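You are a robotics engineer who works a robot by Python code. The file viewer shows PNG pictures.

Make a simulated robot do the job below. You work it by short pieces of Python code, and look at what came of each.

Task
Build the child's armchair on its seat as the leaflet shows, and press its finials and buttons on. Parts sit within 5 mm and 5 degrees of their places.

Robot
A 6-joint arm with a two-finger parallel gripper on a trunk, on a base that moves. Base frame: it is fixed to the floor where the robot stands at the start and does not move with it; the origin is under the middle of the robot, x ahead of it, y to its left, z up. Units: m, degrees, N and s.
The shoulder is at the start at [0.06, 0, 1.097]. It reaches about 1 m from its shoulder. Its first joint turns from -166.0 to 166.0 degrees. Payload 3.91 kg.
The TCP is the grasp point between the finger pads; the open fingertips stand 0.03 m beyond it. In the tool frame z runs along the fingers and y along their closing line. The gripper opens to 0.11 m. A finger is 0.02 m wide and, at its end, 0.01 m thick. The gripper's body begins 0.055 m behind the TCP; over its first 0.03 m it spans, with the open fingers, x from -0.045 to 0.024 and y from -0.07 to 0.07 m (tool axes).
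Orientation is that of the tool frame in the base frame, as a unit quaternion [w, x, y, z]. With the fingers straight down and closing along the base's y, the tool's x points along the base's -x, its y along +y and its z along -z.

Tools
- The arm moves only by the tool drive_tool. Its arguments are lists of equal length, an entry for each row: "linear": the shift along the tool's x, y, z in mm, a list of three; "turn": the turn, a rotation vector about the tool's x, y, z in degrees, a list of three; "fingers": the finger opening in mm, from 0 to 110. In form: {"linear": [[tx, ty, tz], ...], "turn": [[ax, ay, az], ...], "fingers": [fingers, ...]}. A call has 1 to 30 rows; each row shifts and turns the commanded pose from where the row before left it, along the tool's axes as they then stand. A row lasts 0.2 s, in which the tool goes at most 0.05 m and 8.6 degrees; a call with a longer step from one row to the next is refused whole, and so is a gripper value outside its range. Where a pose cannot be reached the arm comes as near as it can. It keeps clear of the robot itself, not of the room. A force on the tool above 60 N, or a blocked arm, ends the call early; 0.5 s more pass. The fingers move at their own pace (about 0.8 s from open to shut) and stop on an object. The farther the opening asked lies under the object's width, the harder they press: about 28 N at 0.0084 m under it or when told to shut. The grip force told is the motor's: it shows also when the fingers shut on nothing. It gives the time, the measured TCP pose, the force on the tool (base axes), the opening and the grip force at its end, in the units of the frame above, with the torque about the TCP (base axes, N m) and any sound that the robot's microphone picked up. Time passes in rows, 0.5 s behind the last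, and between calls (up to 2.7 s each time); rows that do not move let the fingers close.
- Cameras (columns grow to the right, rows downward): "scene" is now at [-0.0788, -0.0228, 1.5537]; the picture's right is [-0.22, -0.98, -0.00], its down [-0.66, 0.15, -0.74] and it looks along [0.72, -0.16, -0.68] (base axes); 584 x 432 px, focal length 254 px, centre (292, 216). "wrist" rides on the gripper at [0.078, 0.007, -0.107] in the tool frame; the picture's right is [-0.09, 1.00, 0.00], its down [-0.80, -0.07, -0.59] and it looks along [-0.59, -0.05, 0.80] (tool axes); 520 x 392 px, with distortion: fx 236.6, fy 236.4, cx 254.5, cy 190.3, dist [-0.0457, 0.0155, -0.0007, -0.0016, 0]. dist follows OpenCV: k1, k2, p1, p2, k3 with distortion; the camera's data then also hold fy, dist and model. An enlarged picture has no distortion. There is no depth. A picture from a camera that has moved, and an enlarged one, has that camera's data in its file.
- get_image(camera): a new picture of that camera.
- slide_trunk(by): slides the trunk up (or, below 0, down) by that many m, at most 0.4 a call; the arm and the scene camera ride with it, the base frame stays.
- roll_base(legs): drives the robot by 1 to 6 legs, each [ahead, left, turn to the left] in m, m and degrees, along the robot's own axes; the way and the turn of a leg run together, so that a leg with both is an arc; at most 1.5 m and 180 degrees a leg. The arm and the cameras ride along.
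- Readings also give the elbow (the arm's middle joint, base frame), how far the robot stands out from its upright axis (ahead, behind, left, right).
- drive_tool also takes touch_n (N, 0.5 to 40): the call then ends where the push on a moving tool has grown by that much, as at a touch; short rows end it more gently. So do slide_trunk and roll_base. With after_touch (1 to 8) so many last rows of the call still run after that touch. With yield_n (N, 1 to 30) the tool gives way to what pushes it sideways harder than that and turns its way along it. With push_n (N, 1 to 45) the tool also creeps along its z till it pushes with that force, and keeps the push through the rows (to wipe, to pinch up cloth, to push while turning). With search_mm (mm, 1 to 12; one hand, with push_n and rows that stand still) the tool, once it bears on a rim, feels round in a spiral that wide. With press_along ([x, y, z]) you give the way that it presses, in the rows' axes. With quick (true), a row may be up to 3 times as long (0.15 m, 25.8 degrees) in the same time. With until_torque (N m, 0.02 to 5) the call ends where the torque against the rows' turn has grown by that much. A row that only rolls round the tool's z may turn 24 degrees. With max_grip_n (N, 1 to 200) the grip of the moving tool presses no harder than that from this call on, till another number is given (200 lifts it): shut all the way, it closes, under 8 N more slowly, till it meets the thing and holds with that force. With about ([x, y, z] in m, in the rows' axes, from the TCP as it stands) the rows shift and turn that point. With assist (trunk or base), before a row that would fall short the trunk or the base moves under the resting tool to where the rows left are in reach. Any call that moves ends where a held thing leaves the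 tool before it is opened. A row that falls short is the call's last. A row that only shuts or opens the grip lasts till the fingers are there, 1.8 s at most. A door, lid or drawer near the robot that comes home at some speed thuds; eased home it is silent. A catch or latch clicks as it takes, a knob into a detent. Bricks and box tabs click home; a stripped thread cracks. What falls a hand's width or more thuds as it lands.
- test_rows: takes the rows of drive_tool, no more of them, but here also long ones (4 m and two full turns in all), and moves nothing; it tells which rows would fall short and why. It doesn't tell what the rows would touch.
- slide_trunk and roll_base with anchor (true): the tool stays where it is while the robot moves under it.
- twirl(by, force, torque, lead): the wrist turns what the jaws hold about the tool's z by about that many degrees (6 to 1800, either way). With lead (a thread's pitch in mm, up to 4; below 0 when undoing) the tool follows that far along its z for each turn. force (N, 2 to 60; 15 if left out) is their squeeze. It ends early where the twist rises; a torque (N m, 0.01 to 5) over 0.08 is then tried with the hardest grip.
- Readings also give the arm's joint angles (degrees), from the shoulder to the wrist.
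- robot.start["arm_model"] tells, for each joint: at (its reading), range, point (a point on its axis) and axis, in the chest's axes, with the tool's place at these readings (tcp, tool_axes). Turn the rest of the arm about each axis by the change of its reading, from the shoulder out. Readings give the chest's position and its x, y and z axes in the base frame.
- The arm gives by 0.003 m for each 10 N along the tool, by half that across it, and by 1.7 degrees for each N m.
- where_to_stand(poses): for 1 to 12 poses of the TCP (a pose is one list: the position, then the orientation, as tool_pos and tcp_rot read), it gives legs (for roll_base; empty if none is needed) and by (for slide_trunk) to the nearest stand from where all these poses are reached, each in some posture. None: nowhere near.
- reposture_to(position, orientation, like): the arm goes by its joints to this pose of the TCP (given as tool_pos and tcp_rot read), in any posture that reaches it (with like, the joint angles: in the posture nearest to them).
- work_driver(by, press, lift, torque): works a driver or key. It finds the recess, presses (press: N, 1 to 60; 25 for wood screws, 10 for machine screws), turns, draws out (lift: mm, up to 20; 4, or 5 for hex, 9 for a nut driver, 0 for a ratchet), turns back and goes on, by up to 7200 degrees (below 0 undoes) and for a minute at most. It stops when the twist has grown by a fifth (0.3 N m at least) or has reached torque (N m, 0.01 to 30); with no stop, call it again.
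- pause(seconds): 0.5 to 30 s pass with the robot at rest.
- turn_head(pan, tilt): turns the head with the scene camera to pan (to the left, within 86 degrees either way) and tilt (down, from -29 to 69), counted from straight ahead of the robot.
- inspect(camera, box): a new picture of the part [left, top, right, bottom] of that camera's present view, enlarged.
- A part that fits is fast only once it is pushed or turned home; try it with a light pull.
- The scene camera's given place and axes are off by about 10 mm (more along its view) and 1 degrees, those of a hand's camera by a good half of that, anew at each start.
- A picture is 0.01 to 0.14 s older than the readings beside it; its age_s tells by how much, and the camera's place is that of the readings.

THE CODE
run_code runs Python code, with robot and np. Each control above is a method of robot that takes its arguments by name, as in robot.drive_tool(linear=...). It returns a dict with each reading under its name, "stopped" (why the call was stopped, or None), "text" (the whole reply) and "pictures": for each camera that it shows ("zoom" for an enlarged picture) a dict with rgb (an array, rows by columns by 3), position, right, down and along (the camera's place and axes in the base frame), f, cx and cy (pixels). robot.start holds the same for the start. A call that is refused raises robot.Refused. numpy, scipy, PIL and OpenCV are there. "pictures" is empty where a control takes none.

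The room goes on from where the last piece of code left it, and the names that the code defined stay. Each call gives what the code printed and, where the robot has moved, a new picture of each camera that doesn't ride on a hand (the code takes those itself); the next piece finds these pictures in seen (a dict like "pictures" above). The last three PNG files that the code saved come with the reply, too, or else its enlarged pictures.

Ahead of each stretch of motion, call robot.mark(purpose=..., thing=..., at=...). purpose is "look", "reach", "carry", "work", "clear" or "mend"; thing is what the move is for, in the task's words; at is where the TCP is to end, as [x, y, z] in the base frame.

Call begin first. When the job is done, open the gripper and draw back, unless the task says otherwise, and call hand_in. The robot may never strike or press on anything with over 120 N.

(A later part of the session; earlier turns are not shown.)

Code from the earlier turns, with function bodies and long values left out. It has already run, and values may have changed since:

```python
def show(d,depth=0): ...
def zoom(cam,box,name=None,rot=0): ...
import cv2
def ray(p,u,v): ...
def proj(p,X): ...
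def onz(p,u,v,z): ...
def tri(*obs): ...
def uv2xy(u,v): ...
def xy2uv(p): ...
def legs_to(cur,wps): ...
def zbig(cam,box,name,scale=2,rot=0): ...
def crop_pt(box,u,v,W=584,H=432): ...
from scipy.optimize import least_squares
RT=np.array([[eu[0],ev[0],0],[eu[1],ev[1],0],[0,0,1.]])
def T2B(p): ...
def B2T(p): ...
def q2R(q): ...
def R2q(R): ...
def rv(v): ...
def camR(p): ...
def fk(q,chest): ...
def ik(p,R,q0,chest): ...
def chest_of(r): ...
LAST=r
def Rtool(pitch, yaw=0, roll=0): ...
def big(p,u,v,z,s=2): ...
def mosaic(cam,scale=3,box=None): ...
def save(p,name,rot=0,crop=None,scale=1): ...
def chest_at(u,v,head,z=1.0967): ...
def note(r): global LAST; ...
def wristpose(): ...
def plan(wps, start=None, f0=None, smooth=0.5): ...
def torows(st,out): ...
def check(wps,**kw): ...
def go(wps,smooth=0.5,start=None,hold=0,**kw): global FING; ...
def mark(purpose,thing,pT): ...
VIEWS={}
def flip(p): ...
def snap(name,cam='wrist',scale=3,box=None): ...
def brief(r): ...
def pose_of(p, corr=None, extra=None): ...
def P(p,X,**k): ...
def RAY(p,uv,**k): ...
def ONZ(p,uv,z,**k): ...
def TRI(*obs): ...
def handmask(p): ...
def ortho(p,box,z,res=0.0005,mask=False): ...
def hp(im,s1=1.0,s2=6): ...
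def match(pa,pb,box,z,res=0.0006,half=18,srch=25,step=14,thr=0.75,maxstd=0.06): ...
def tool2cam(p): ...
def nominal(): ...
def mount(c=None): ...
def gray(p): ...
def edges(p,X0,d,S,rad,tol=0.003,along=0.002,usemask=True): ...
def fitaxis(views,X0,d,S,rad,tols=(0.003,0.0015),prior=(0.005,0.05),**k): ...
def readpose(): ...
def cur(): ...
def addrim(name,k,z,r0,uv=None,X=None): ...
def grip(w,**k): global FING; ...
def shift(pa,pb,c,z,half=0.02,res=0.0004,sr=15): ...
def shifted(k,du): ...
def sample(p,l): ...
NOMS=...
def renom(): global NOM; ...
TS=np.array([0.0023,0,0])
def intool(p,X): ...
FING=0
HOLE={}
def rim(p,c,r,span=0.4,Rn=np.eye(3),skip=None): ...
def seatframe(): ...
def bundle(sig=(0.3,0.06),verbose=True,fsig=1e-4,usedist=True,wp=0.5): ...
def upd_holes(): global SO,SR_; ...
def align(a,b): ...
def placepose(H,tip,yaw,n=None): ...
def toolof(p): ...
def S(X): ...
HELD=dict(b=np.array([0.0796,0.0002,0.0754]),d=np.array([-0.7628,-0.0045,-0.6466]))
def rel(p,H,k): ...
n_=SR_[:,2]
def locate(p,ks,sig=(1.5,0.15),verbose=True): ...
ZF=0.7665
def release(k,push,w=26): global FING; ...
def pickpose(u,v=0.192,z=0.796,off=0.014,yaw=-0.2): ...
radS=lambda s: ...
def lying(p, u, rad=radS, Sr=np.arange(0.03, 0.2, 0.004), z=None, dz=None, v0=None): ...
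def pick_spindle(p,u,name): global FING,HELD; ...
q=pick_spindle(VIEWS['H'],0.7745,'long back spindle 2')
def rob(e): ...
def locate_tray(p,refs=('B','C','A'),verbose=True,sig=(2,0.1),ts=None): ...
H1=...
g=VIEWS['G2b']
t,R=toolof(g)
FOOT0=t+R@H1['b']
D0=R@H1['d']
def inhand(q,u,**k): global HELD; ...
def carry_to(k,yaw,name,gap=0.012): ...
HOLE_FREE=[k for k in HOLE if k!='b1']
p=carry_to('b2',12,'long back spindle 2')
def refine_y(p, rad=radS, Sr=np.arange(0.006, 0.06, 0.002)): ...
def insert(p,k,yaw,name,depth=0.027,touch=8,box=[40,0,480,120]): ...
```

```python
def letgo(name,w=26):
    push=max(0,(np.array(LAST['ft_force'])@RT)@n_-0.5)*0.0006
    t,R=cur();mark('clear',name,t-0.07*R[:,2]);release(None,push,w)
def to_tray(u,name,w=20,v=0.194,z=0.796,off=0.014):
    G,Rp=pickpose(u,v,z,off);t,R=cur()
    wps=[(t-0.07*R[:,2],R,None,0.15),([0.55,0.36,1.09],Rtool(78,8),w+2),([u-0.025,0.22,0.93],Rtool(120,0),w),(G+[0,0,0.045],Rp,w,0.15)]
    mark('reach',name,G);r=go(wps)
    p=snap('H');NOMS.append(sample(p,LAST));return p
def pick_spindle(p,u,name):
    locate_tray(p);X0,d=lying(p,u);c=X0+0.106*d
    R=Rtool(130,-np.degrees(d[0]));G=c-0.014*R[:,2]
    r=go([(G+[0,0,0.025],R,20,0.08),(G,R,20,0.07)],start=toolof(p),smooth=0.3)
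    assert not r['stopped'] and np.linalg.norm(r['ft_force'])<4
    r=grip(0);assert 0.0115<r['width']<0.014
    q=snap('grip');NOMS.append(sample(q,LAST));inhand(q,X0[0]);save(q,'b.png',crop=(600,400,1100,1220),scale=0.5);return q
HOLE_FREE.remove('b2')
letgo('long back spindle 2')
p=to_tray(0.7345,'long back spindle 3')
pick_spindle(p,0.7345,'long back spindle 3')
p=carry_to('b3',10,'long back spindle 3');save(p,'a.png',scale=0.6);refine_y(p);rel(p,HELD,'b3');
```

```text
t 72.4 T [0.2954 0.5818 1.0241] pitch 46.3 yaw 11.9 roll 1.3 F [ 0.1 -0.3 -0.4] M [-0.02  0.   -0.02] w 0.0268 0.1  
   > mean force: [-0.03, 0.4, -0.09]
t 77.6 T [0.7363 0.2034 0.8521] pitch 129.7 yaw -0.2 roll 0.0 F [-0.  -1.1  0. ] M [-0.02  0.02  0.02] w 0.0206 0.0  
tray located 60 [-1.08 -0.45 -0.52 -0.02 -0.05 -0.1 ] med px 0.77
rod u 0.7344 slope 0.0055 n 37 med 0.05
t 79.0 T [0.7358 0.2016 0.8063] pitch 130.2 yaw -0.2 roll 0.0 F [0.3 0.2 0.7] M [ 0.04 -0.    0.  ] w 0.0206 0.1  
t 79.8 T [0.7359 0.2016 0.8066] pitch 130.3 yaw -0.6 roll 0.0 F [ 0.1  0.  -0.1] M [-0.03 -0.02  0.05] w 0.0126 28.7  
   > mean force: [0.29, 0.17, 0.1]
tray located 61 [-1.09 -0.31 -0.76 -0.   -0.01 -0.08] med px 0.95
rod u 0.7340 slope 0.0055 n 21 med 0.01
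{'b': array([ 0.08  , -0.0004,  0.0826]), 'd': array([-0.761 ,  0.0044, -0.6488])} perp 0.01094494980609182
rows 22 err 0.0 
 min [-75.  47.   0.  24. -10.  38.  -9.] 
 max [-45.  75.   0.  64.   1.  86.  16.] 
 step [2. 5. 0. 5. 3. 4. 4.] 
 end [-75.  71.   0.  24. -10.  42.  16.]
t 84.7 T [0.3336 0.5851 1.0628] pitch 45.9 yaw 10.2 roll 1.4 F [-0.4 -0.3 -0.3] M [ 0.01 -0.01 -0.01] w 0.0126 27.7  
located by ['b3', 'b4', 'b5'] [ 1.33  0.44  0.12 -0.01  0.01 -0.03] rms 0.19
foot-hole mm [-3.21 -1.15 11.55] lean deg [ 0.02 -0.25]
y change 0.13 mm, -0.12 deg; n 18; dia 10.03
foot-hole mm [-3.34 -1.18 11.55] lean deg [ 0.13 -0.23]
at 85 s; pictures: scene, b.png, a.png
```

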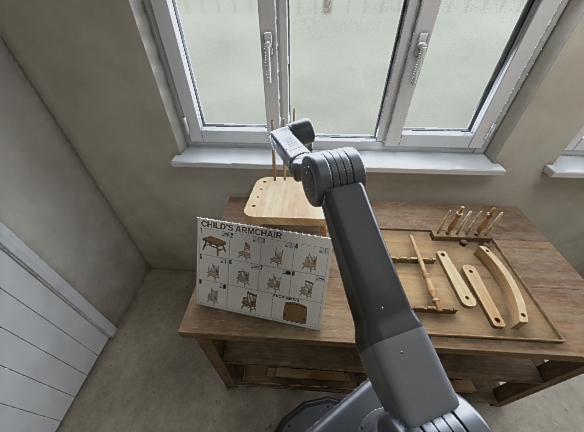

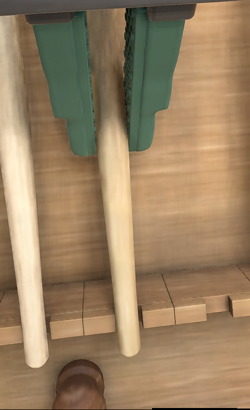

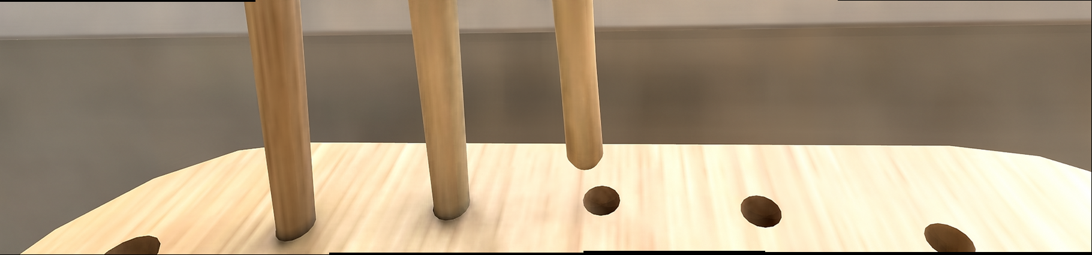

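```python
def nudge(mm): HELD['b']=HELD['b']-mm/1000*np.cross([0,1,0],HELD['d'])
print(np.cross([0,1,0],HELD['d']))
nudge(0.6)
e=insert(p,'b3',10,'long back spindle 3')
assert e[2]<-25
HOLE_FREE.remove('b3')
letgo('long back spindle 3')
p=to_tray(0.6945,'long back spindle 4')
pick_spindle(p,0.6945,'long back spindle 4');nudge(0.6)
p=carry_to('b4',8,'long back spindle 4');save(p,'c.png',scale=0.6);refine_y(p);rel(p,HELD,'b4');
```

```text
[-0.6488  0.      0.761 ]
t 88.1 T [0.3359 0.5824 1.0239] pitch 46.1 yaw 9.7 roll 0.8 F [0.8 0.2 0.9] M [ 0.04 -0.05 -0.01] w 0.0126 27.7 STOP: stopped in row 13: the force on the tool changed by as much as was asked; the commanded pose now lies on the row's line, as far along as the tool got
   > stopped in row 13: the force on the tool changed by as much as was asked; the commanded pose now lies on the row's line, as far along as the tool got
located by ['PL', 'b4', 'b5'] [ 1.3   0.29  0.68  0.02  0.02 -0.03] rms 0.22
foot-hole mm [  0.28   0.08 -27.25] lean deg [-0.44 -0.19]
t 89.4 T [0.3369 0.5829 1.024 ] pitch 46.1 yaw 9.6 roll 1.2 F [-0.2  0.5  1.2] M [-0.01 -0.    0.03] w 0.0256 0.0  
   > mean force: [0.01, -0.13, 0.24]
t 94.5 T [0.697  0.2037 0.8544] pitch 130.1 yaw 0.0 roll -0.2 F [-0.2  0.2  0.4] M [-0.04  0.    0.02] w 0.0211 0.0  
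tray located 45 [-0.27 -0.03 -0.24  0.    0.02 -0.07] med px 0.9
rod u 0.6947 slope 0.0045 n 39 med 0.05
t 95.7 T [0.6963 0.2019 0.8063] pitch 130.3 yaw -0.6 roll 0.0 F [-0.7 -1.1  0.1] M [-0.02  0.02 -0.04] w 0.0211 0.1  
t 96.5 T [0.6966 0.2022 0.8064] pitch 130.3 yaw -0.6 roll 0.0 F [ 0.3 -0.3  1.2] M [0.   0.   0.01] w 0.0124 27.5  
   > mean force: [0.02, -0.05, -0.02]
tray located 32 [ 0.51 -0.68 -1.61  0.06  0.09  0.04] med px 0.77
rod u 0.6965 slope 0.0065 n 20 med 0.01
{'b': array([ 0.0803, -0.0003,  0.0837]), 'd': array([-0.7612,  0.0039, -0.6485])} perp 0.011666533300919716
rows 21 err 0.0 
 min [-72.  47.   0.  30. -10.  36.  -7.] 
 max [-48.  74.   0.  65.   1.  85.  16.] 
 step [2. 5. 0. 4. 3. 5. 4.] 
 end [-72.  68.   0.  30. -10.  38.  16.]
t 101.2 T [0.3762 0.5823 1.0659] pitch 45.9 yaw 8.2 roll 1.0 F [ 0.  -0.4 -0.3] M [-0.02  0.02 -0.02] w 0.0124 28.2  
located by ['b4', 'b5'] [0.47 0.76 0.36 0.   0.05 0.04] rms 0.21
foot-hole mm [-2.93 -1.09 13.13] lean deg [-0.01 -0.35]
y change 0.29 mm, -0.25 deg; n 19; dia 10.07
foot-hole mm [-3.22 -1.13 13.13] lean deg [ 0.23 -0.31]
at 101 s; pictures: scene, a.png, b.png, c.png
```

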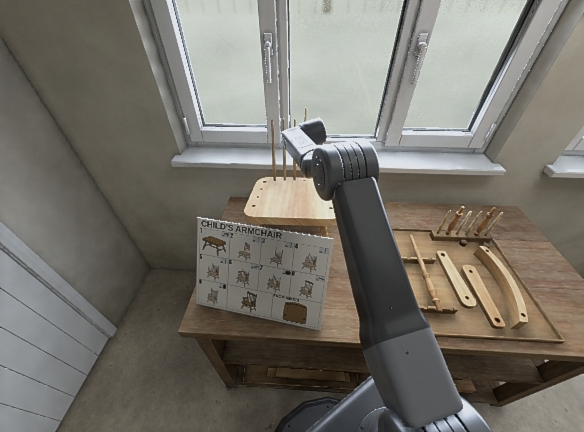

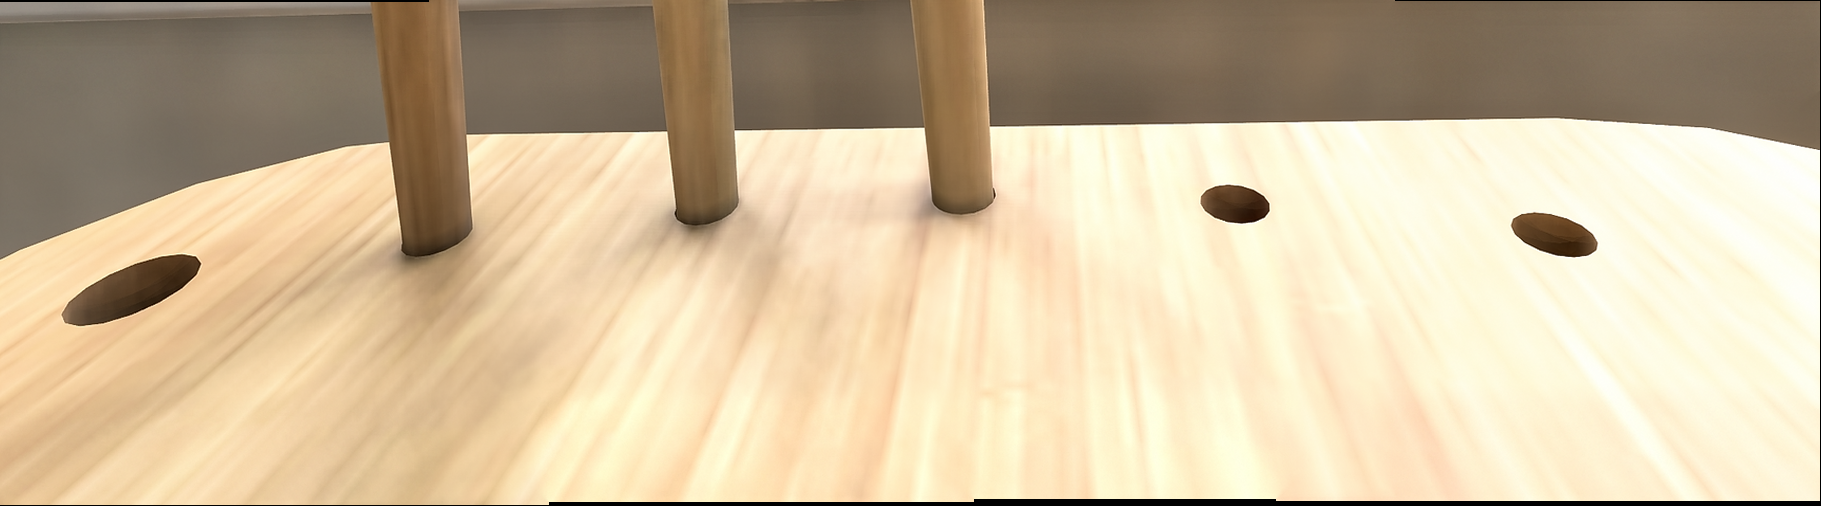

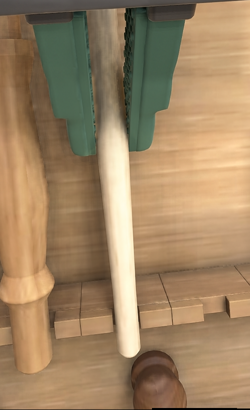

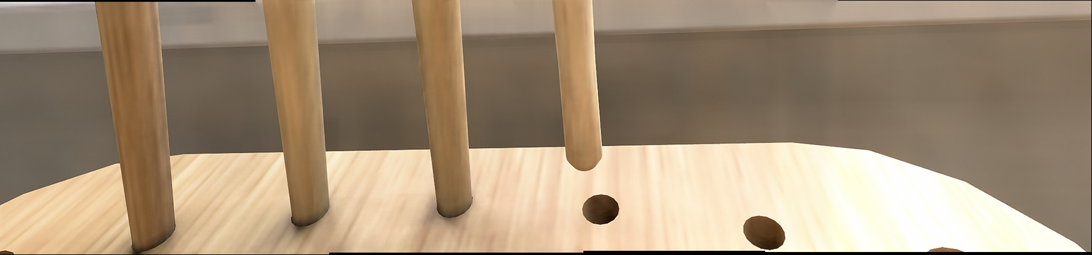

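```python
nudge(0.4)
e=insert(p,'b4',8,'long back spindle 4')
assert e[2]<-25
HOLE_FREE.remove('b4')
letgo('long back spindle 4')
G,Rp=pickpose(0.6155,0.194);t,R=cur()
wps=[(t-0.07*R[:,2],R,None,0.15),([0.56,0.36,1.09],Rtool(78,4),22),([0.615,0.22,0.94],Rtool(120,0),20),(G+[0,0,0.045],Rp,20,0.15)]
mark('reach','long back spindle 5',G);r=go(wps);p=snap('H');NOMS.append(sample(p,LAST));save(p,'c.png',scale=0.6)
locate_tray(p);lying(p,0.6155);print(toolof(p)[0])
```

```text
t 103.9 T [0.3787 0.5799 1.0229] pitch 46.3 yaw 7.8 roll 0.7 F [ 0.7 -0.4  6.7] M [-0.03 -0.04  0.01] w 0.0124 28.4  
located by ['b5', 'PR'] [ 0.33 -1.49 -0.81  0.05  0.05  0.03] rms 0.18
foot-hole mm [  0.22  -1.16 -27.49] lean deg [-0.11  0.  ]
t 104.8 T [0.3791 0.5808 1.0232] pitch 46.3 yaw 7.6 roll 0.7 F [ 0.2  0.4 -0.5] M [ 0.   -0.03  0.01] w 0.0266 0.1  
   > mean force: [0.37, 0.34, -0.31]
t 109.1 T [0.6171 0.2031 0.8522] pitch 129.9 yaw 0.0 roll 0.1 F [1.  0.6 0.7] M [-0.03 -0.    0.  ] w 0.021 0.1  
tray located 34 [ 0.36 -0.23 -0.12 -0.02 -0.01 -0.05] med px 0.92
rod u 0.6153 slope 0.0095 n 32 med 0.10
[0.6175 0.2033 0.8523]
at 109 s; pictures: scene, a.png, c.png
```

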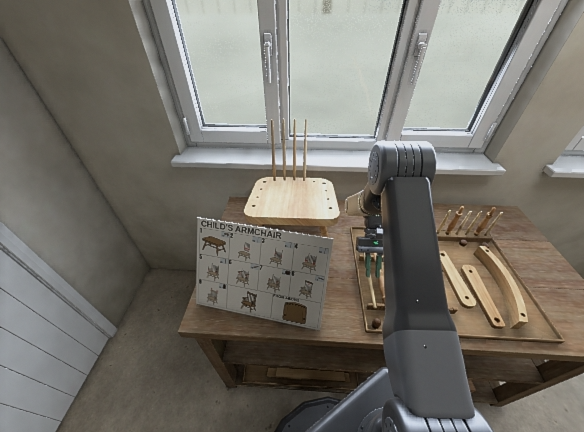

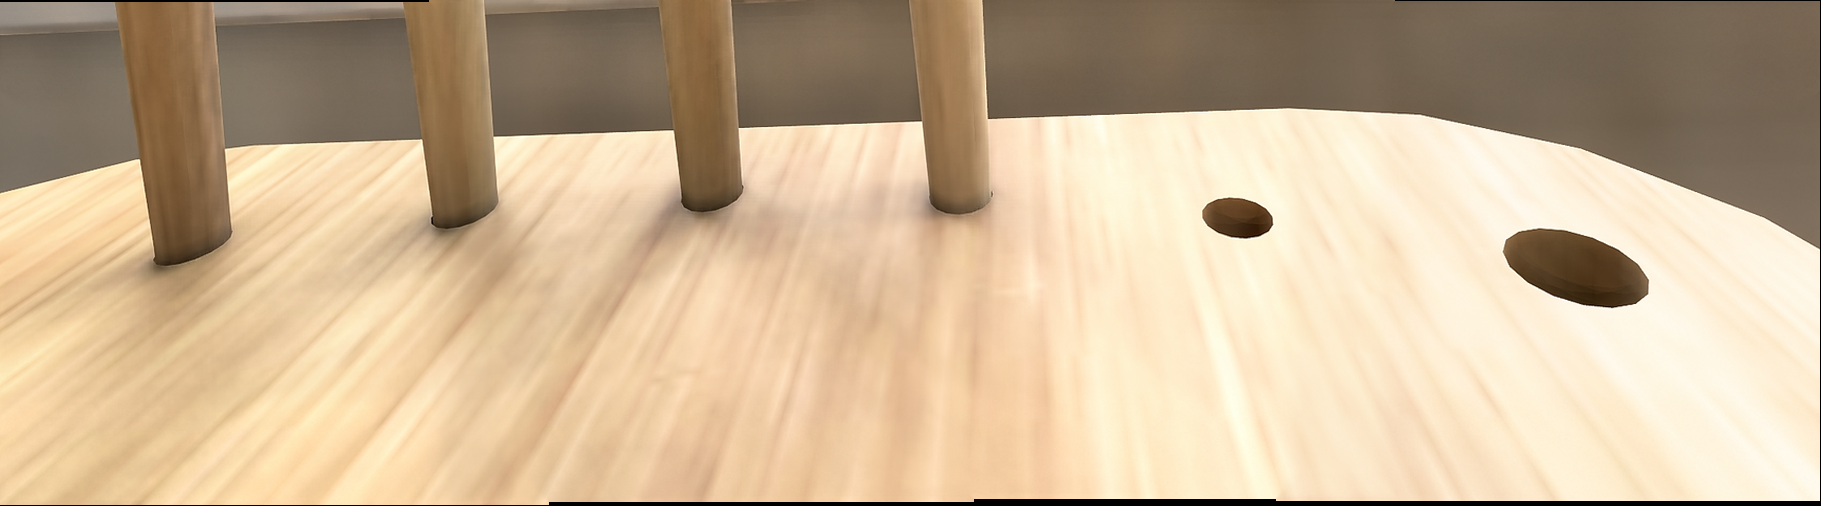

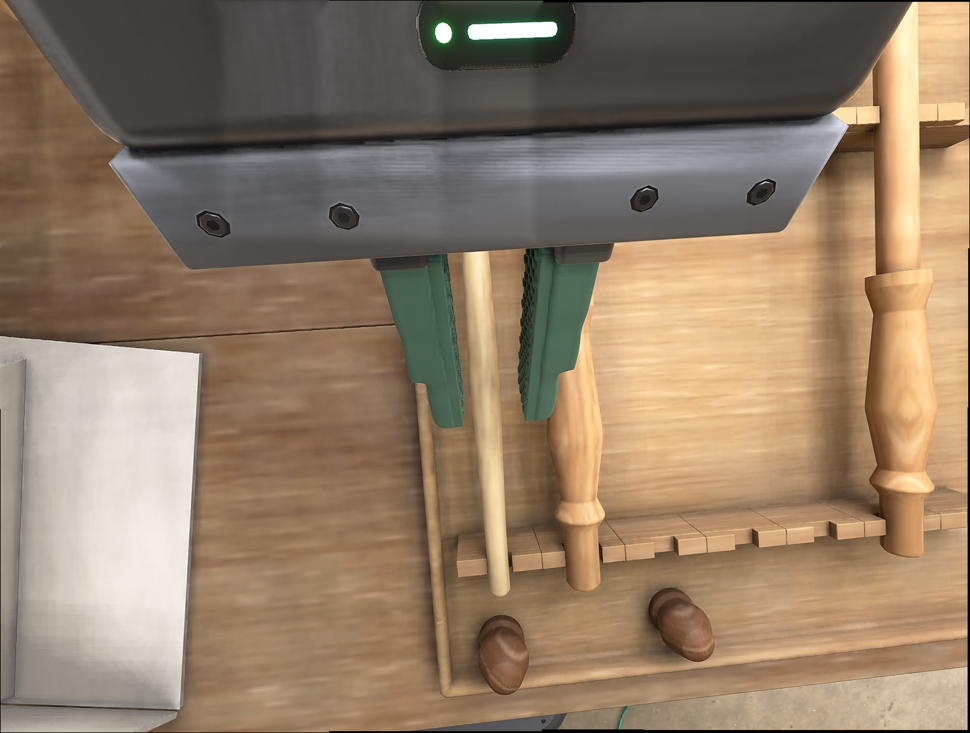

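```python
VIEWS['H5']=p
pick_spindle(p,0.6155,'long back spindle 5');nudge(0.3)
def carry_to(k,yaw,name,gap=0.012,wps=None,box=[40,0,500,110]):
    t,R=cur();tp,Rq=placepose(HELD,HOLE[k]+gap*n_,yaw)
    if wps is None: wps=[(t+[0,0,0.05],R,0,0.12),([min(t[0],0.72)-0.02,0.29,1.02],Rtool(102,3),0),([0.52,0.44,1.12],Rtool(66,yaw),0)]
    wps=wps+[(tp+[0.025,-0.035,0.03],Rq,0),(tp,Rq,0,0.1)]
    check(wps);mark('carry',name,tp-(gap+0.027)*n_);r=go(wps)
    p=snap('pre','wrist',4,box);locate(p,list(HOLE_FREE));rel(p,HELD,k);return p
p=carry_to('b5',6,'long back spindle 5');save(p,'c.png',scale=0.6);refine_y(p);rel(p,HELD,'b5');
```

```text
tray located 34 [ 0.36 -0.23 -0.12 -0.02 -0.01 -0.05] med px 0.92
rod u 0.6153 slope 0.0095 n 32 med 0.10
t 110.5 T [0.6161 0.202  0.8073] pitch 130.0 yaw -0.4 roll -0.0 F [ 0.4  0.3 -0.3] M [ 0.01 -0.05 -0.01] w 0.021 0.1  
t 111.0 T [0.6171 0.2025 0.8062] pitch 130.1 yaw -0.6 roll -0.0 F [-0.  -0.5 -0.1] M [0.   0.02 0.03] w 0.0128 28.1  
   > mean force: [0.27, -0.7, 0.11]
tray located 37 [-0.41  0.59 -1.14 -0.07 -0.03  0.02] med px 0.85
rod u 0.6152 slope 0.0178 n 19 med 0.10
{'b': array([ 0.08  , -0.    ,  0.0823]), 'd': array([-0.7622, -0.006 , -0.6473])} perp 0.010990939319255778
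rows 19 err 0.0 
 min [-70.  47.   0.  36. -11.  34.   1.] 
 max [-56.  73.   0.  66.   1.  85.  16.] 
 step [2. 5. 0. 4. 3. 7. 3.] 
 end [-70.  66.   0.  36. -11.  36.  16.]
t 115.2 T [0.4184 0.5771 1.0642] pitch 46.2 yaw 5.7 roll 0.2 F [ 0.3  0.3 -0.2] M [ 0.04 -0.04  0.  ] w 0.0127 27.8  
located by ['b5'] [ 0.07  0.45 -0.34 -0.02  0.   -0.  ] rms 0.01
foot-hole mm [-1.43 -0.04 12.55] lean deg [-0.17  0.06]
y change 0.05 mm, 0.28 deg; n 21; dia 10.00
foot-hole mm [-1.48 -0.05 12.55] lean deg [-0.45  0.03]
at 115 s; pictures: scene, b.png, c.png
```

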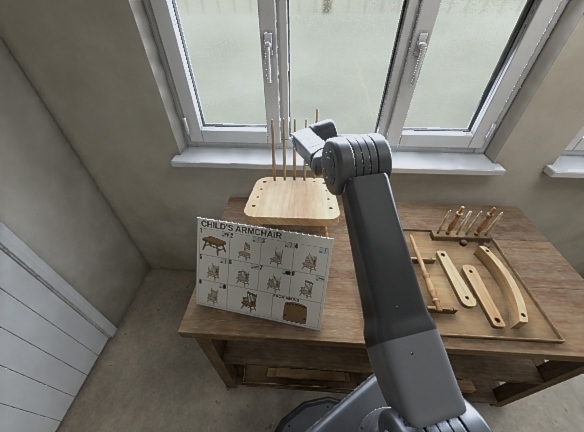

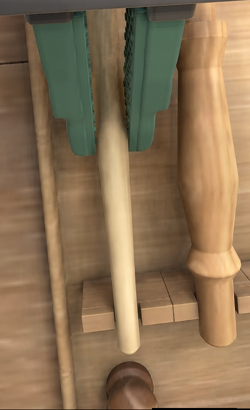

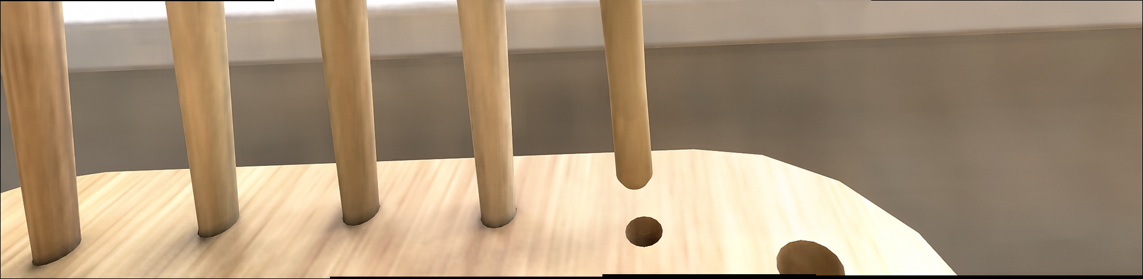

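```python
e=insert(p,'b5',6,'long back spindle 5')
radP=lambda s:np.interp(s,[0,0.030,0.034,0.04,0.075,0.123,0.135,0.139,0.1395,0.27,0.2705,0.33],[0.008,0.008,0.012,0.010,0.0145,0.0105,0.0135,0.0135,0.0085,0.0085,0.0065,0.0065])
def sh(k):
    q=dict(VIEWS[k]);q['position']=np.array(q['position'])+RT@TS;return q
As,Bs,Cs,S0s,S1s=[sh(k) for k in('A','B','C','S0','S1')]
PAX={}
for i,u in[(1,0.655),(5,0.8145)]:
    X0,d,n,e_,rr=fitaxis([As,Bs,Cs,VIEWS['H5'],S0s,S1s],[u,0.087,0.796],[0.003,1,0],np.r_[np.arange(0.008,0.028,0.004),np.arange(0.05,0.12,0.006),np.arange(0.15,0.26,0.008),np.arange(0.28,0.32,0.008)],radP);PAX[i]=(X0,d);print(i,X0,d,n,e_)
def unroll(p,X0,d,L,res=0.00025,w=0.025,s0=-0.01):
    o,_=pose_of(p);ss=np.arange(s0,L,res);tt=np.arange(-w,w,res);c=X0+ss[:,None]*d;n=np.cross(d,X0-o);n/=np.linalg.norm(n)
    uv=P(p,c[None]+tt[:,None,None]*n).astype(np.float32);im=cv2.remap(p['rgb'],uv[...,0],uv[...,1],cv2.INTER_CUBIC)
    for k in range(0,int(L*1000),10):
        x=int((k/1000-s0)/res);cv2.line(im,(x,0),(x,12),(0,0,255),1)
        if k%20==0: cv2.putText(im,str(k),(x-10,26),0,0.4,(0,0,255),1)
    return im
save(np.vstack([unroll(v,*PAX[i],0.35) for v,i in[(Bs,1),(As,1),(VIEWS['H5'],5),(sh('G1c'),5),(As,5)]]+[unroll(As,np.array([0.7344,0.0876,0.796]),np.array([0.003,1,0]),0.35)]),'b.png')
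```

```text
t 118.1 T [0.4206 0.5712 1.0242] pitch 45.6 yaw 6.2 roll 0.5 F [ 0.7 -0.1  7.2] M [-0.07 -0.06  0.01] w 0.0127 27.8  
located by ['PR'] [-0.08  0.39 -0.19 -0.01 -0.    0.  ] rms 0.01
foot-hole mm [ -0.18  -0.63 -27.66] lean deg [-0.07 -0.54]
1 [0.655 0.087 0.796] [0.0035 1.     0.001 ] 162 0.247
5 [0.8142 0.087  0.7956] [0.0027 1.     0.0034] 149 0.148
at 118 s; pictures: scene, a.png, b.png
```

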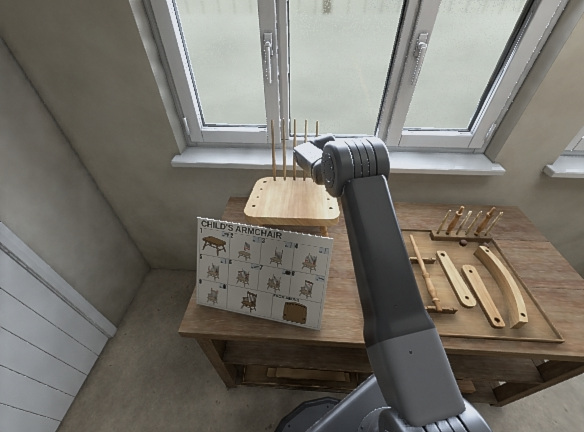

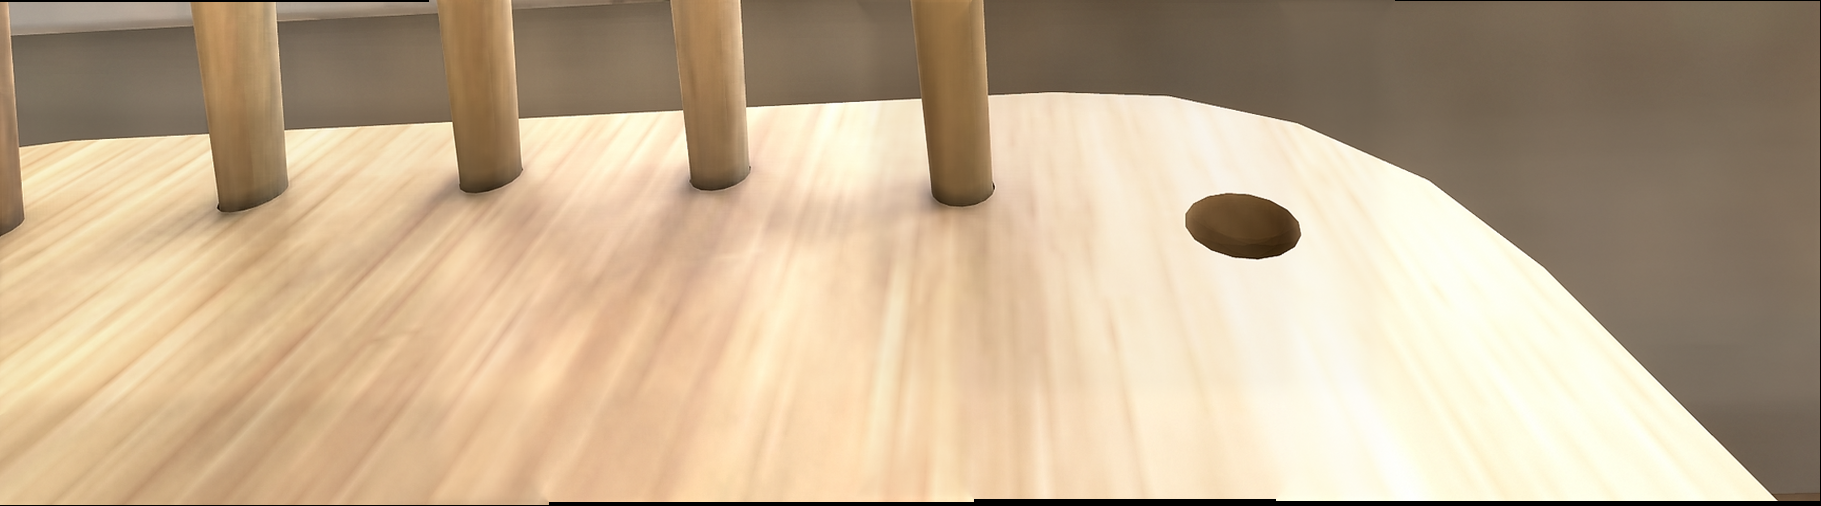

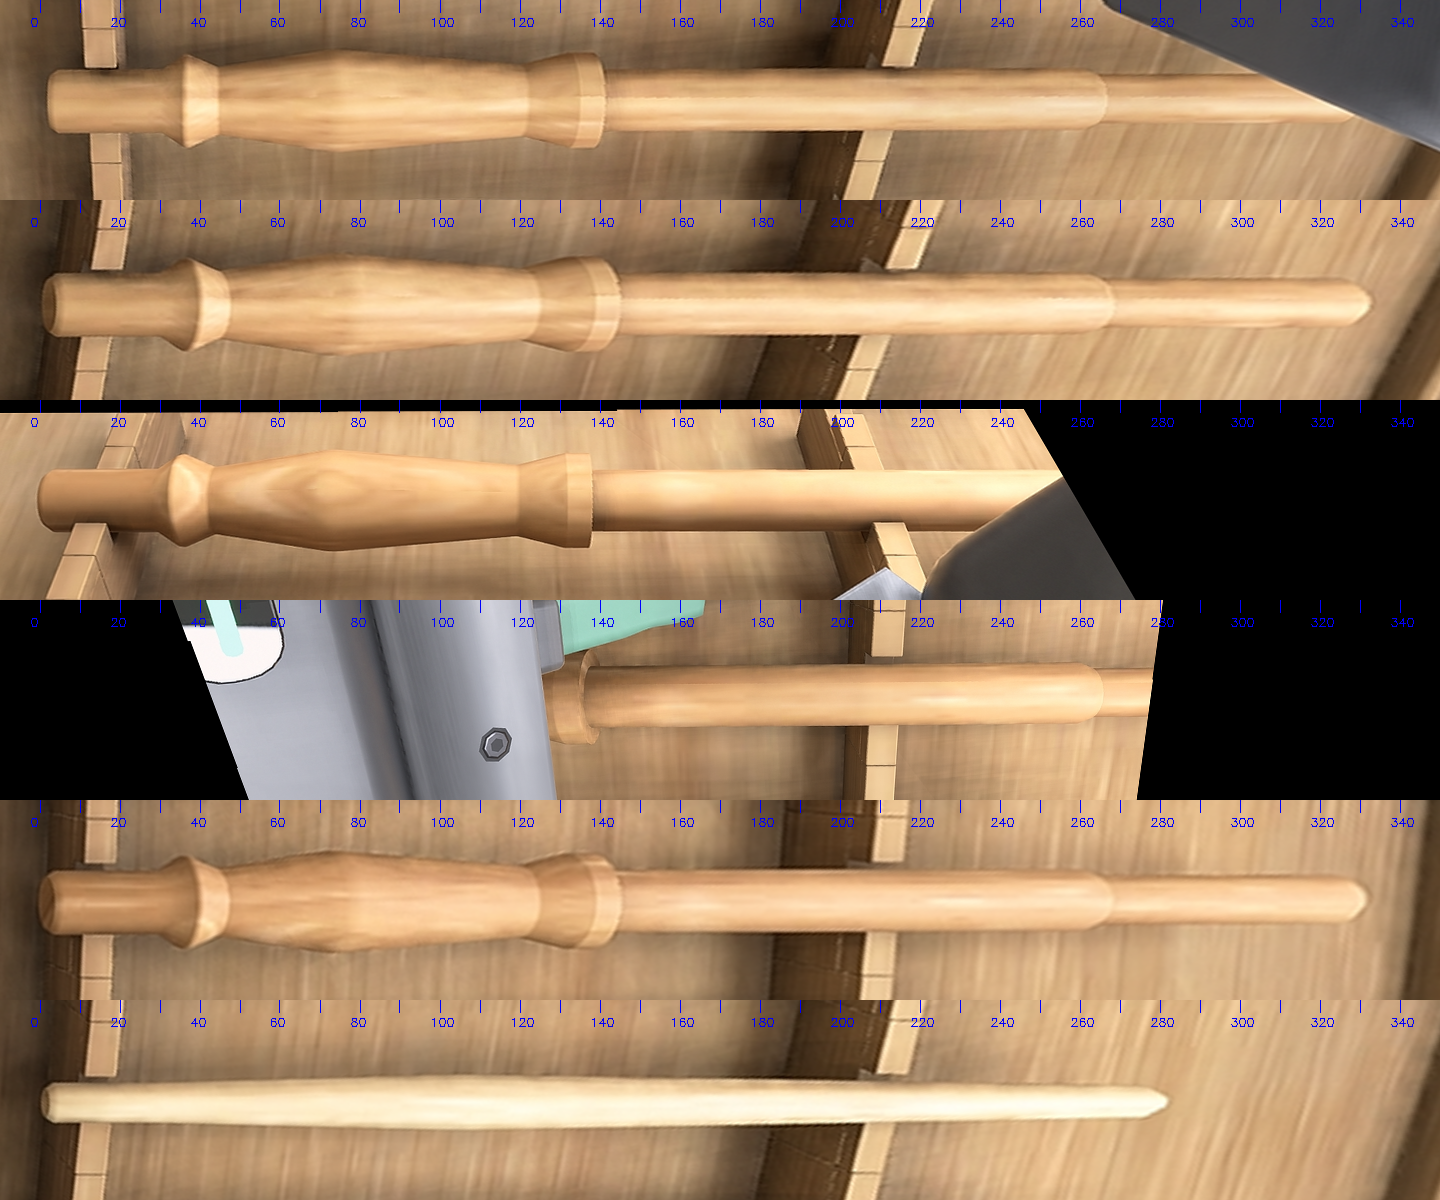

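```python
HOLE_FREE.remove('b5')
radP=lambda s:np.interp(s,[0,0.027,0.0345,0.041,0.072,0.118,0.130,0.1365,0.137,0.2605,0.261,0.33],[0.0079,0.0079,0.0115,0.009,0.0126,0.0095,0.0118,0.0118,0.0077,0.0077,0.006,0.006])
SP=np.r_[np.arange(0.004,0.026,0.002),np.arange(0.048,0.068,0.003)]
letgo('long back spindle 5')
G,Rp=pickpose(0.6553,0.194);t,R=cur()
wps=[(t-0.07*R[:,2],R,None,0.15),([0.58,0.36,1.09],Rtool(78,3),34),([0.65,0.22,0.94],Rtool(120,0),38),(G+[0,0,0.05],Rp,38,0.15)]
mark('reach','the left back post',G);r=go(wps);p=snap('H');NOMS.append(sample(p,LAST));save(p,'c.png',scale=0.6)
def pick_post(p,u):
    global HELD
    k=dict(rad=radP,z=0.7958,dz=0.002,v0=0.0885)
    locate_tray(p);X0,d=lying(p,u,Sr=np.r_[SP,np.arange(0.078,0.115,0.004),np.arange(0.145,0.19,0.004)],**k);c=X0+0.104*d
    R=Rtool(130,-np.degrees(d[0]));G=c-0.013*R[:,2]
    r=go([(G+[0,0,0.03],R,38,0.08),(G,R,38,0.07)],start=toolof(p),smooth=0.3)
    assert not r['stopped'] and np.linalg.norm(r['ft_force'])<4
    r=grip(0);assert 0.018<r['width']<0.026
    q=snap('grip');NOMS.append(sample(q,LAST));locate_tray(q);X0,d=lying(q,X0[0],Sr=SP,**k);t,R=toolof(q)
    HELD=dict(b=(X0-t)@R,d=d@R);print(HELD,'perp',HELD['b']@np.cross([0,1,0],HELD['d']));save(q,'b.png',crop=(600,400,1100,1220));return q
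q=pick_post(p,0.655)
```

```text
t 119.2 T [0.4206 0.5716 1.0237] pitch 46.1 yaw 6.3 roll 0.8 F [0.1 1.3 0.5] M [-0.02 -0.02 -0.02] w 0.0267 0.1  
   > mean force: [0.0, 0.48, -0.11]
t 123.5 T [0.6557 0.2026 0.8562] pitch 129.8 yaw -0.4 roll -0.2 F [ 1.  -0.6 -0.8] M [ 0.01 -0.02 -0.01] w 0.0377 0.1  
tray located 38 [-1.21 -0.3  -0.36 -0.02 -0.03 -0.03] med px 0.45
rod u 0.6538 slope 0.0084 n 29 med 0.06
t 125.0 T [0.6547 0.1995 0.8046] pitch 130.1 yaw -0.7 roll 0.2 F [-0.5  0.3  0.8] M [-0.02  0.    0.02] w 0.0377 0.1  
t 125.7 T [0.6548 0.202  0.806 ] pitch 130.2 yaw -0.5 roll 0.1 F [ 1.6 -0.3 -0.2] M [-0.02 -0.04 -0.06] w 0.0229 27.9  
   > mean force: [0.82, -0.14, -0.16]
tray located 29 [ 0.76  1.62 -0.12 -0.04  0.   -0.05] med px 0.77
rod u 0.6545 slope 0.0131 n 12 med 0.05
{'b': array([ 0.0785, -0.    ,  0.0801]), 'd': array([-0.7621, -0.0051, -0.6475])} perp 0.010206112214265314
at 126 s; pictures: scene, c.png, b.png
```

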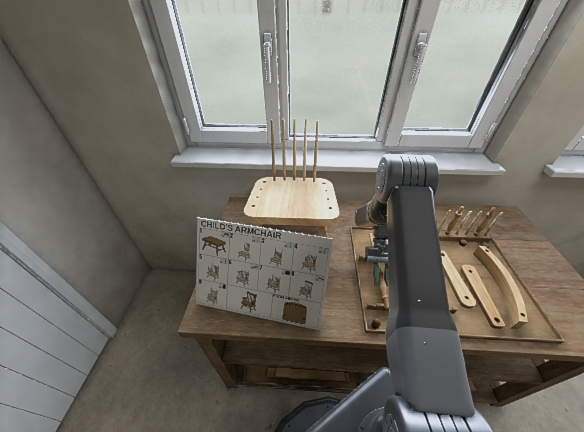

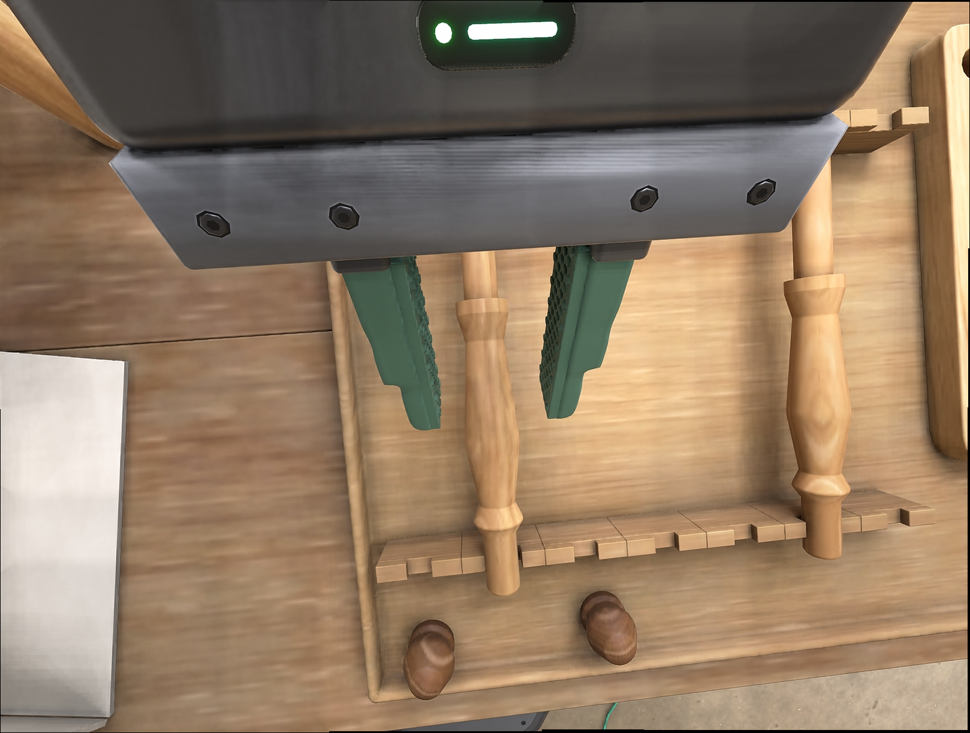

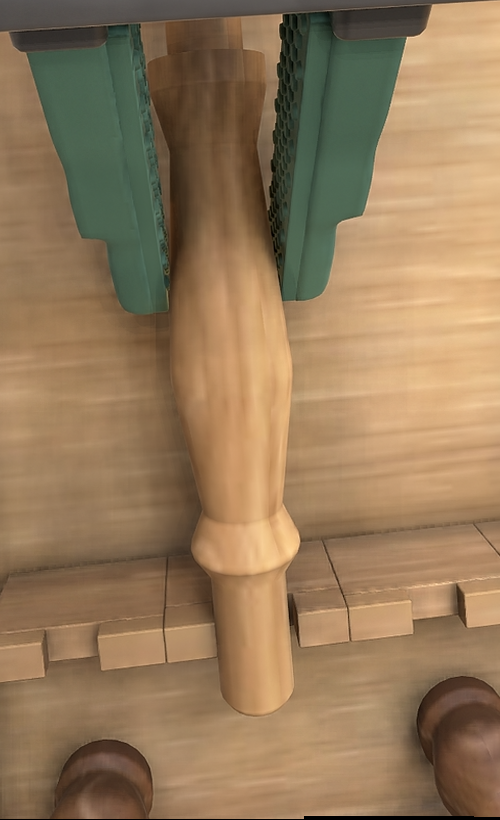

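```python
def carry_to(k,yaw,name,gap=0.012,wps=None,box=[40,0,500,110],app=[0.025,-0.035,0.03]):
    t,R=cur();tp,Rq=placepose(HELD,HOLE[k]+gap*n_,yaw)
    if wps is None: wps=[(t+[0,0,0.05],R,0,0.12),([min(t[0],0.72)-0.02,0.29,1.02],Rtool(102,3),0),([0.52,0.42,1.12],Rtool(66,yaw*0.7),0)]
    wps=wps+[(tp+app,Rq,0),(tp,Rq,0,0.1)]
    check(wps);mark('carry',name,tp-(gap+0.027)*n_);r=go(wps)
    p=snap('pre','wrist',4,box);locate(p,list(HOLE_FREE));rel(p,HELD,k);return p
def overlay(p,rings,scale=2,half=130):
    t,R=toolof(p);b=t+R@HELD['b'];d=R@HELD['d'];e1=np.cross(d,R[:,1]);e1/=np.linalg.norm(e1);e2=np.cross(d,e1)
    k=1419.6/p['f'];im=cv2.resize(p['rgb'],None,fx=k,fy=k,interpolation=cv2.INTER_CUBIC)
    for s,rr in rings:
        for a in np.linspace(0,6.28,40):
            q=(P(p,b+s*d+rr*(np.cos(a)*e1+np.sin(a)*e2))+.5)*k-.5;cv2.circle(im,(int(q[0]),int(q[1])),1,(0,0,255),-1)
    c=(P(p,b+0.018*d)*k).astype(int);im=cv2.copyMakeBorder(im,300,300,300,300,cv2.BORDER_CONSTANT)
    return im[c[1]+300-250:c[1]+300+250,c[0]+300-half:c[0]+300+half]
RP=[(0,0.0065),(0.0345,0.0115)]
o1=overlay(q,RP)
p=carry_to('PL',18,'the left back post',app=[0.02,-0.06,0.03]);save(p,'c.png',scale=0.6);refine_y(p,radP,np.arange(0.004,0.026,0.002));rel(p,HELD,'PL')
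save(np.hstack([o1,overlay(p,RP)]),'a.png',scale=1.6)
```

```text
rows 24 err 0.0 
 min [-83.  45.   0.  16. -11.  36.  -4.] 
 max [-52.  75.   0.  66.   2.  85.  18.] 
 step [3. 5. 0. 7. 3. 5. 4.] 
 end [-83.  75.   0.  16.  -9.  46.  15.]
t 131.6 T [0.2147 0.5624 1.0633] pitch 45.9 yaw 17.7 roll 1.8 F [ 0.5  0.4 -1.1] M [-0.02 -0.01 -0.01] w 0.0229 28.2  
located by ['PL'] [ 0.82 -0.38  0.24  0.02  0.02 -0.02] rms 0.02
foot-hole mm [ 1.06 -2.06 12.94] lean deg [0.24 0.07]
y change -0.05 mm, 0.26 deg; n 11; dia 15.88
foot-hole mm [ 1.11 -2.05 12.94] lean deg [-0.01 -0.01]
at 132 s; pictures: scene, c.png, a.png
```

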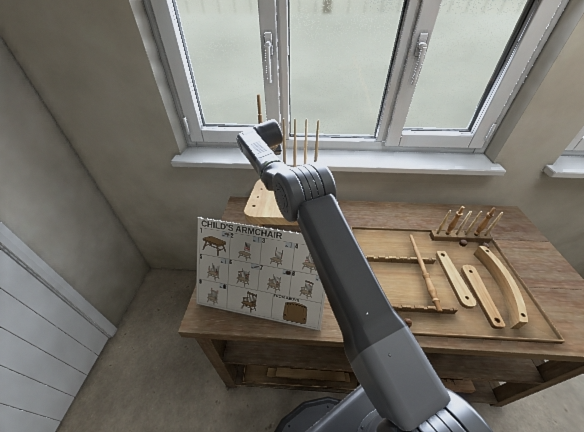

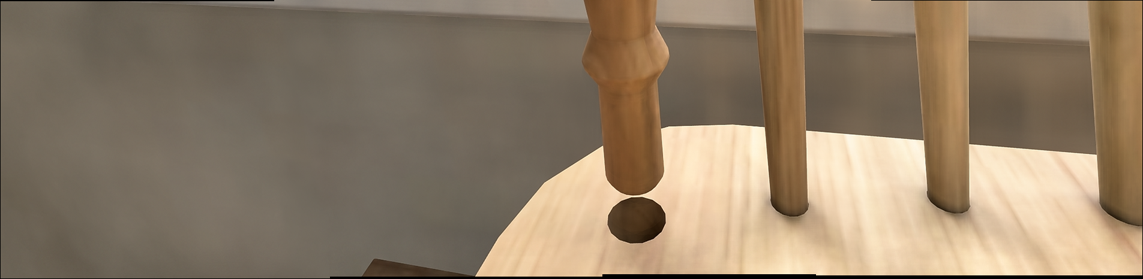

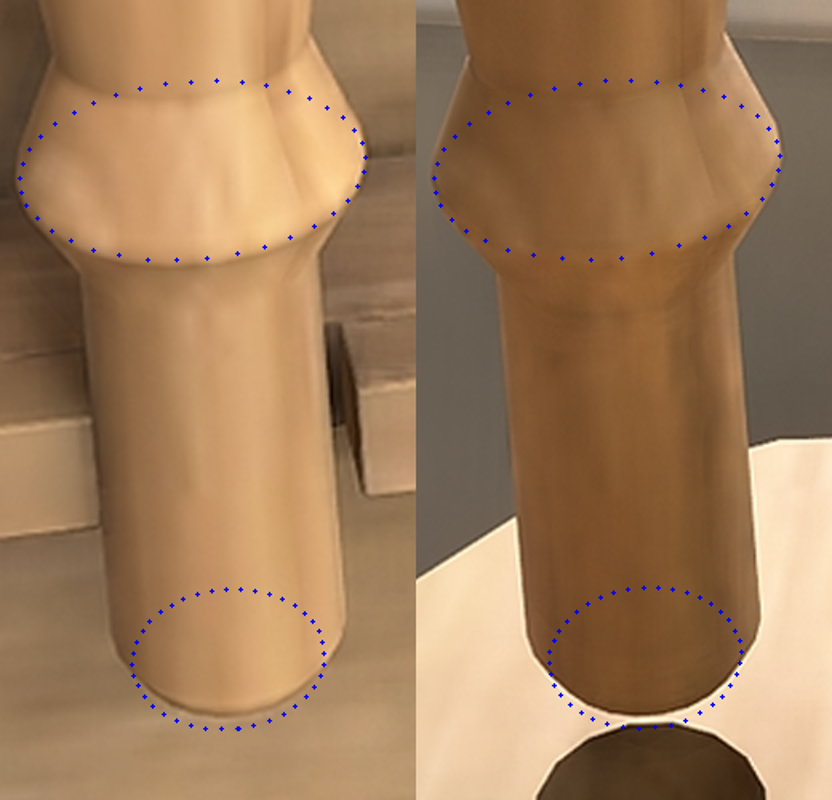

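```python
nudge(0.3)
e=insert(p,'PL',18,'the left back post')
```

```text
t 134.8 T [0.212  0.561  1.0233] pitch 46.0 yaw 17.8 roll 1.9 F [-0.3 -0.   0.6] M [-0.05  0.04 -0.02] w 0.0229 27.7 STOP: stopped in row 13: the force on the tool changed by as much as was asked; the commanded pose now lies on the row's line, as far along as the tool got
   > stopped in row 13: the force on the tool changed by as much as was asked; the commanded pose now lies on the row's line, as far along as the tool got
no holes seen
foot-hole mm [ -2.31  -0.29 -27.31] lean deg [0.01 0.1 ]
at 135 s; pictures: scene, a.png
```

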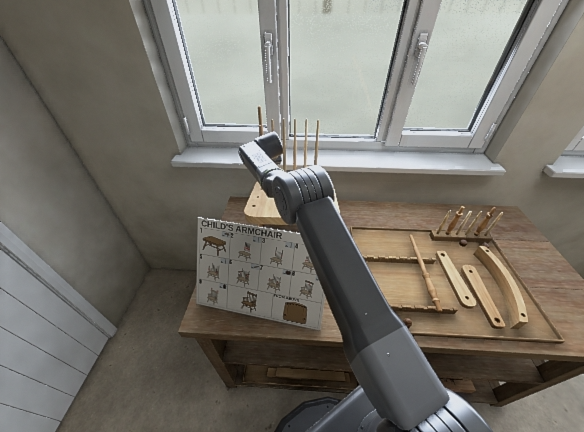

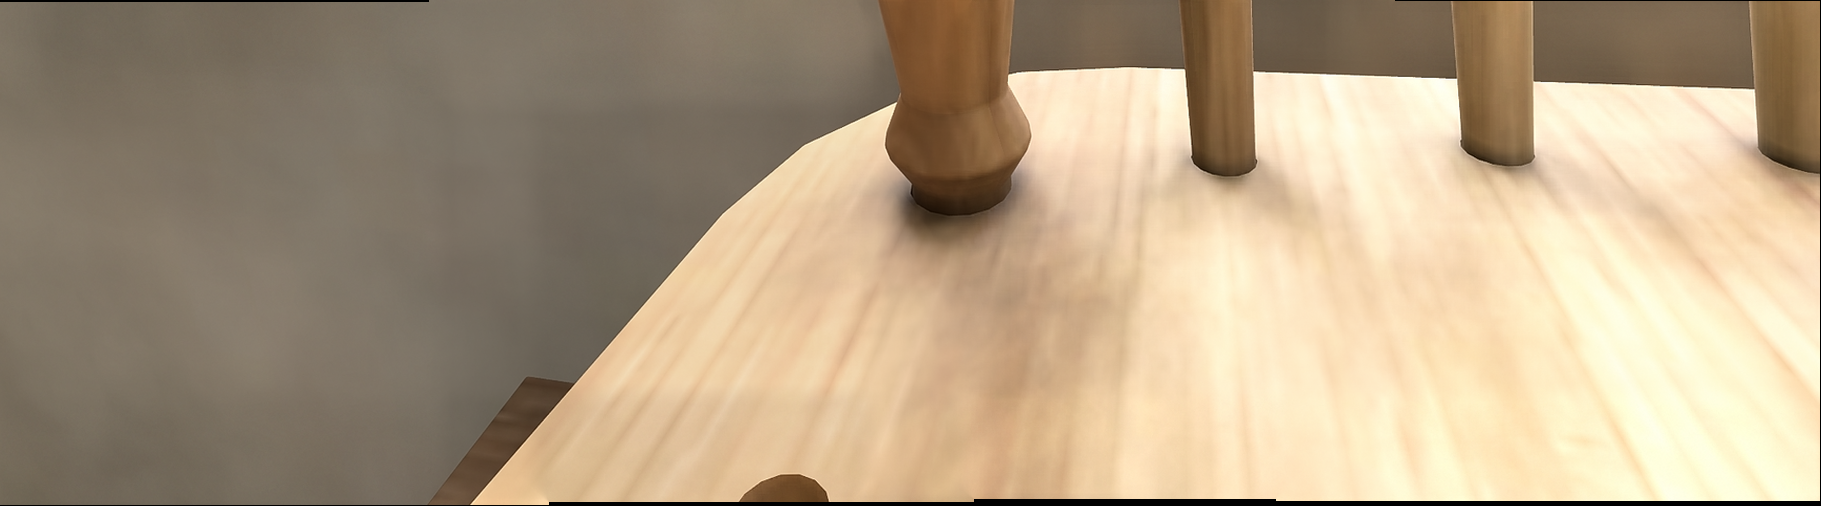

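```python
HOLE_FREE.remove('PL')
letgo('the left back post',w=33)
G,Rp=pickpose(0.8145,0.194);t,R=cur()
wps=[(t-0.09*R[:,2],R,None,0.15),([0.55,0.35,1.09],Rtool(78,8),36),([0.785,0.22,0.94],Rtool(120,0),38),(G+[0,0,0.05],Rp,38,0.15)]
mark('reach','the right back post',G);r=go(wps);p=snap('H');NOMS.append(sample(p,LAST))
q=snap('SH','scene',5,[230,85,345,230]);save(q,'d.png')
q=pick_post(p,0.8145);o1=overlay(q,RP);nudge(0.3)
p=carry_to('PR',1,'the right back post',app=[0.025,-0.045,0.03]);save(p,'c.png',scale=0.6);refine_y(p,radP,np.arange(0.004,0.026,0.002));rel(p,HELD,'PR')
save(np.hstack([o1,overlay(p,RP)]),'a.png',scale=1.2)
```

```text
t 135.7 T [0.2119 0.563  1.0239] pitch 46.1 yaw 18.2 roll 1.9 F [-0.1  0.5 -1.2] M [-0.02  0.05  0.02] w 0.0331 0.1  
   > mean force: [0.14, -0.34, 0.2]
t 141.5 T [0.8155 0.201  0.8558] pitch 129.7 yaw -0.5 roll -0.2 F [-0.1  0.9 -0.1] M [0.01 0.01 0.03] w 0.0368 0.1  
tray located 78 [-1.02  0.96 -1.11  0.   -0.01 -0.06] med px 0.73
rod u 0.8144 slope 0.0040 n 21 med 0.03
t 142.9 T [0.8166 0.2003 0.8044] pitch 129.7 yaw -0.5 roll -0.1 F [-0.  -0.4  0.1] M [-0.01  0.02  0.02] w 0.0368 0.2  
t 143.6 T [0.8164 0.2006 0.8045] pitch 129.8 yaw -0.2 roll -0.1 F [-0.4  0.1 -0.5] M [-0.    0.01 -0.01] w 0.0228 28.0  
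   > mean force: [-0.12, -0.07, -0.03]
tray located 50 [-1.18 -0.38 -1.2   0.   -0.   -0.05] med px 0.89
rod u 0.8140 slope 0.0166 n 11 med 0.06
{'b': array([0.0803, 0.001 , 0.0796]), 'd': array([-0.7672, -0.0144, -0.6412])} perp 0.009603736701528134
rows 21 err 0.0 
 min [-68.  45.   0.  43. -18.  30. -12.] 
 max [-38.  77.   0.  62.  -0.  88.  24.] 
 step [3. 5. 0. 4. 5. 9. 4.] 
 end [-68.  63.   0.  43. -18.  32.  24.]
t 148.2 T [0.4581 0.5664 1.0629] pitch 45.9 yaw 0.6 roll -0.5 F [-0.  -0.8 -1. ] M [-0.02  0.   -0.01] w 0.0228 28.2  
located by ['PR'] [ 1.05 -0.11  0.03  0.    0.03 -0.02] rms 0.02
foot-hole mm [-1.22  1.43 11.89] lean deg [0.18 0.17]
y change -0.39 mm, 0.34 deg; n 11; dia 15.94
foot-hole mm [-0.84  1.44 11.9 ] lean deg [-0.17  0.17]
at 148 s; pictures: scene, b.png, c.png, a.png
```

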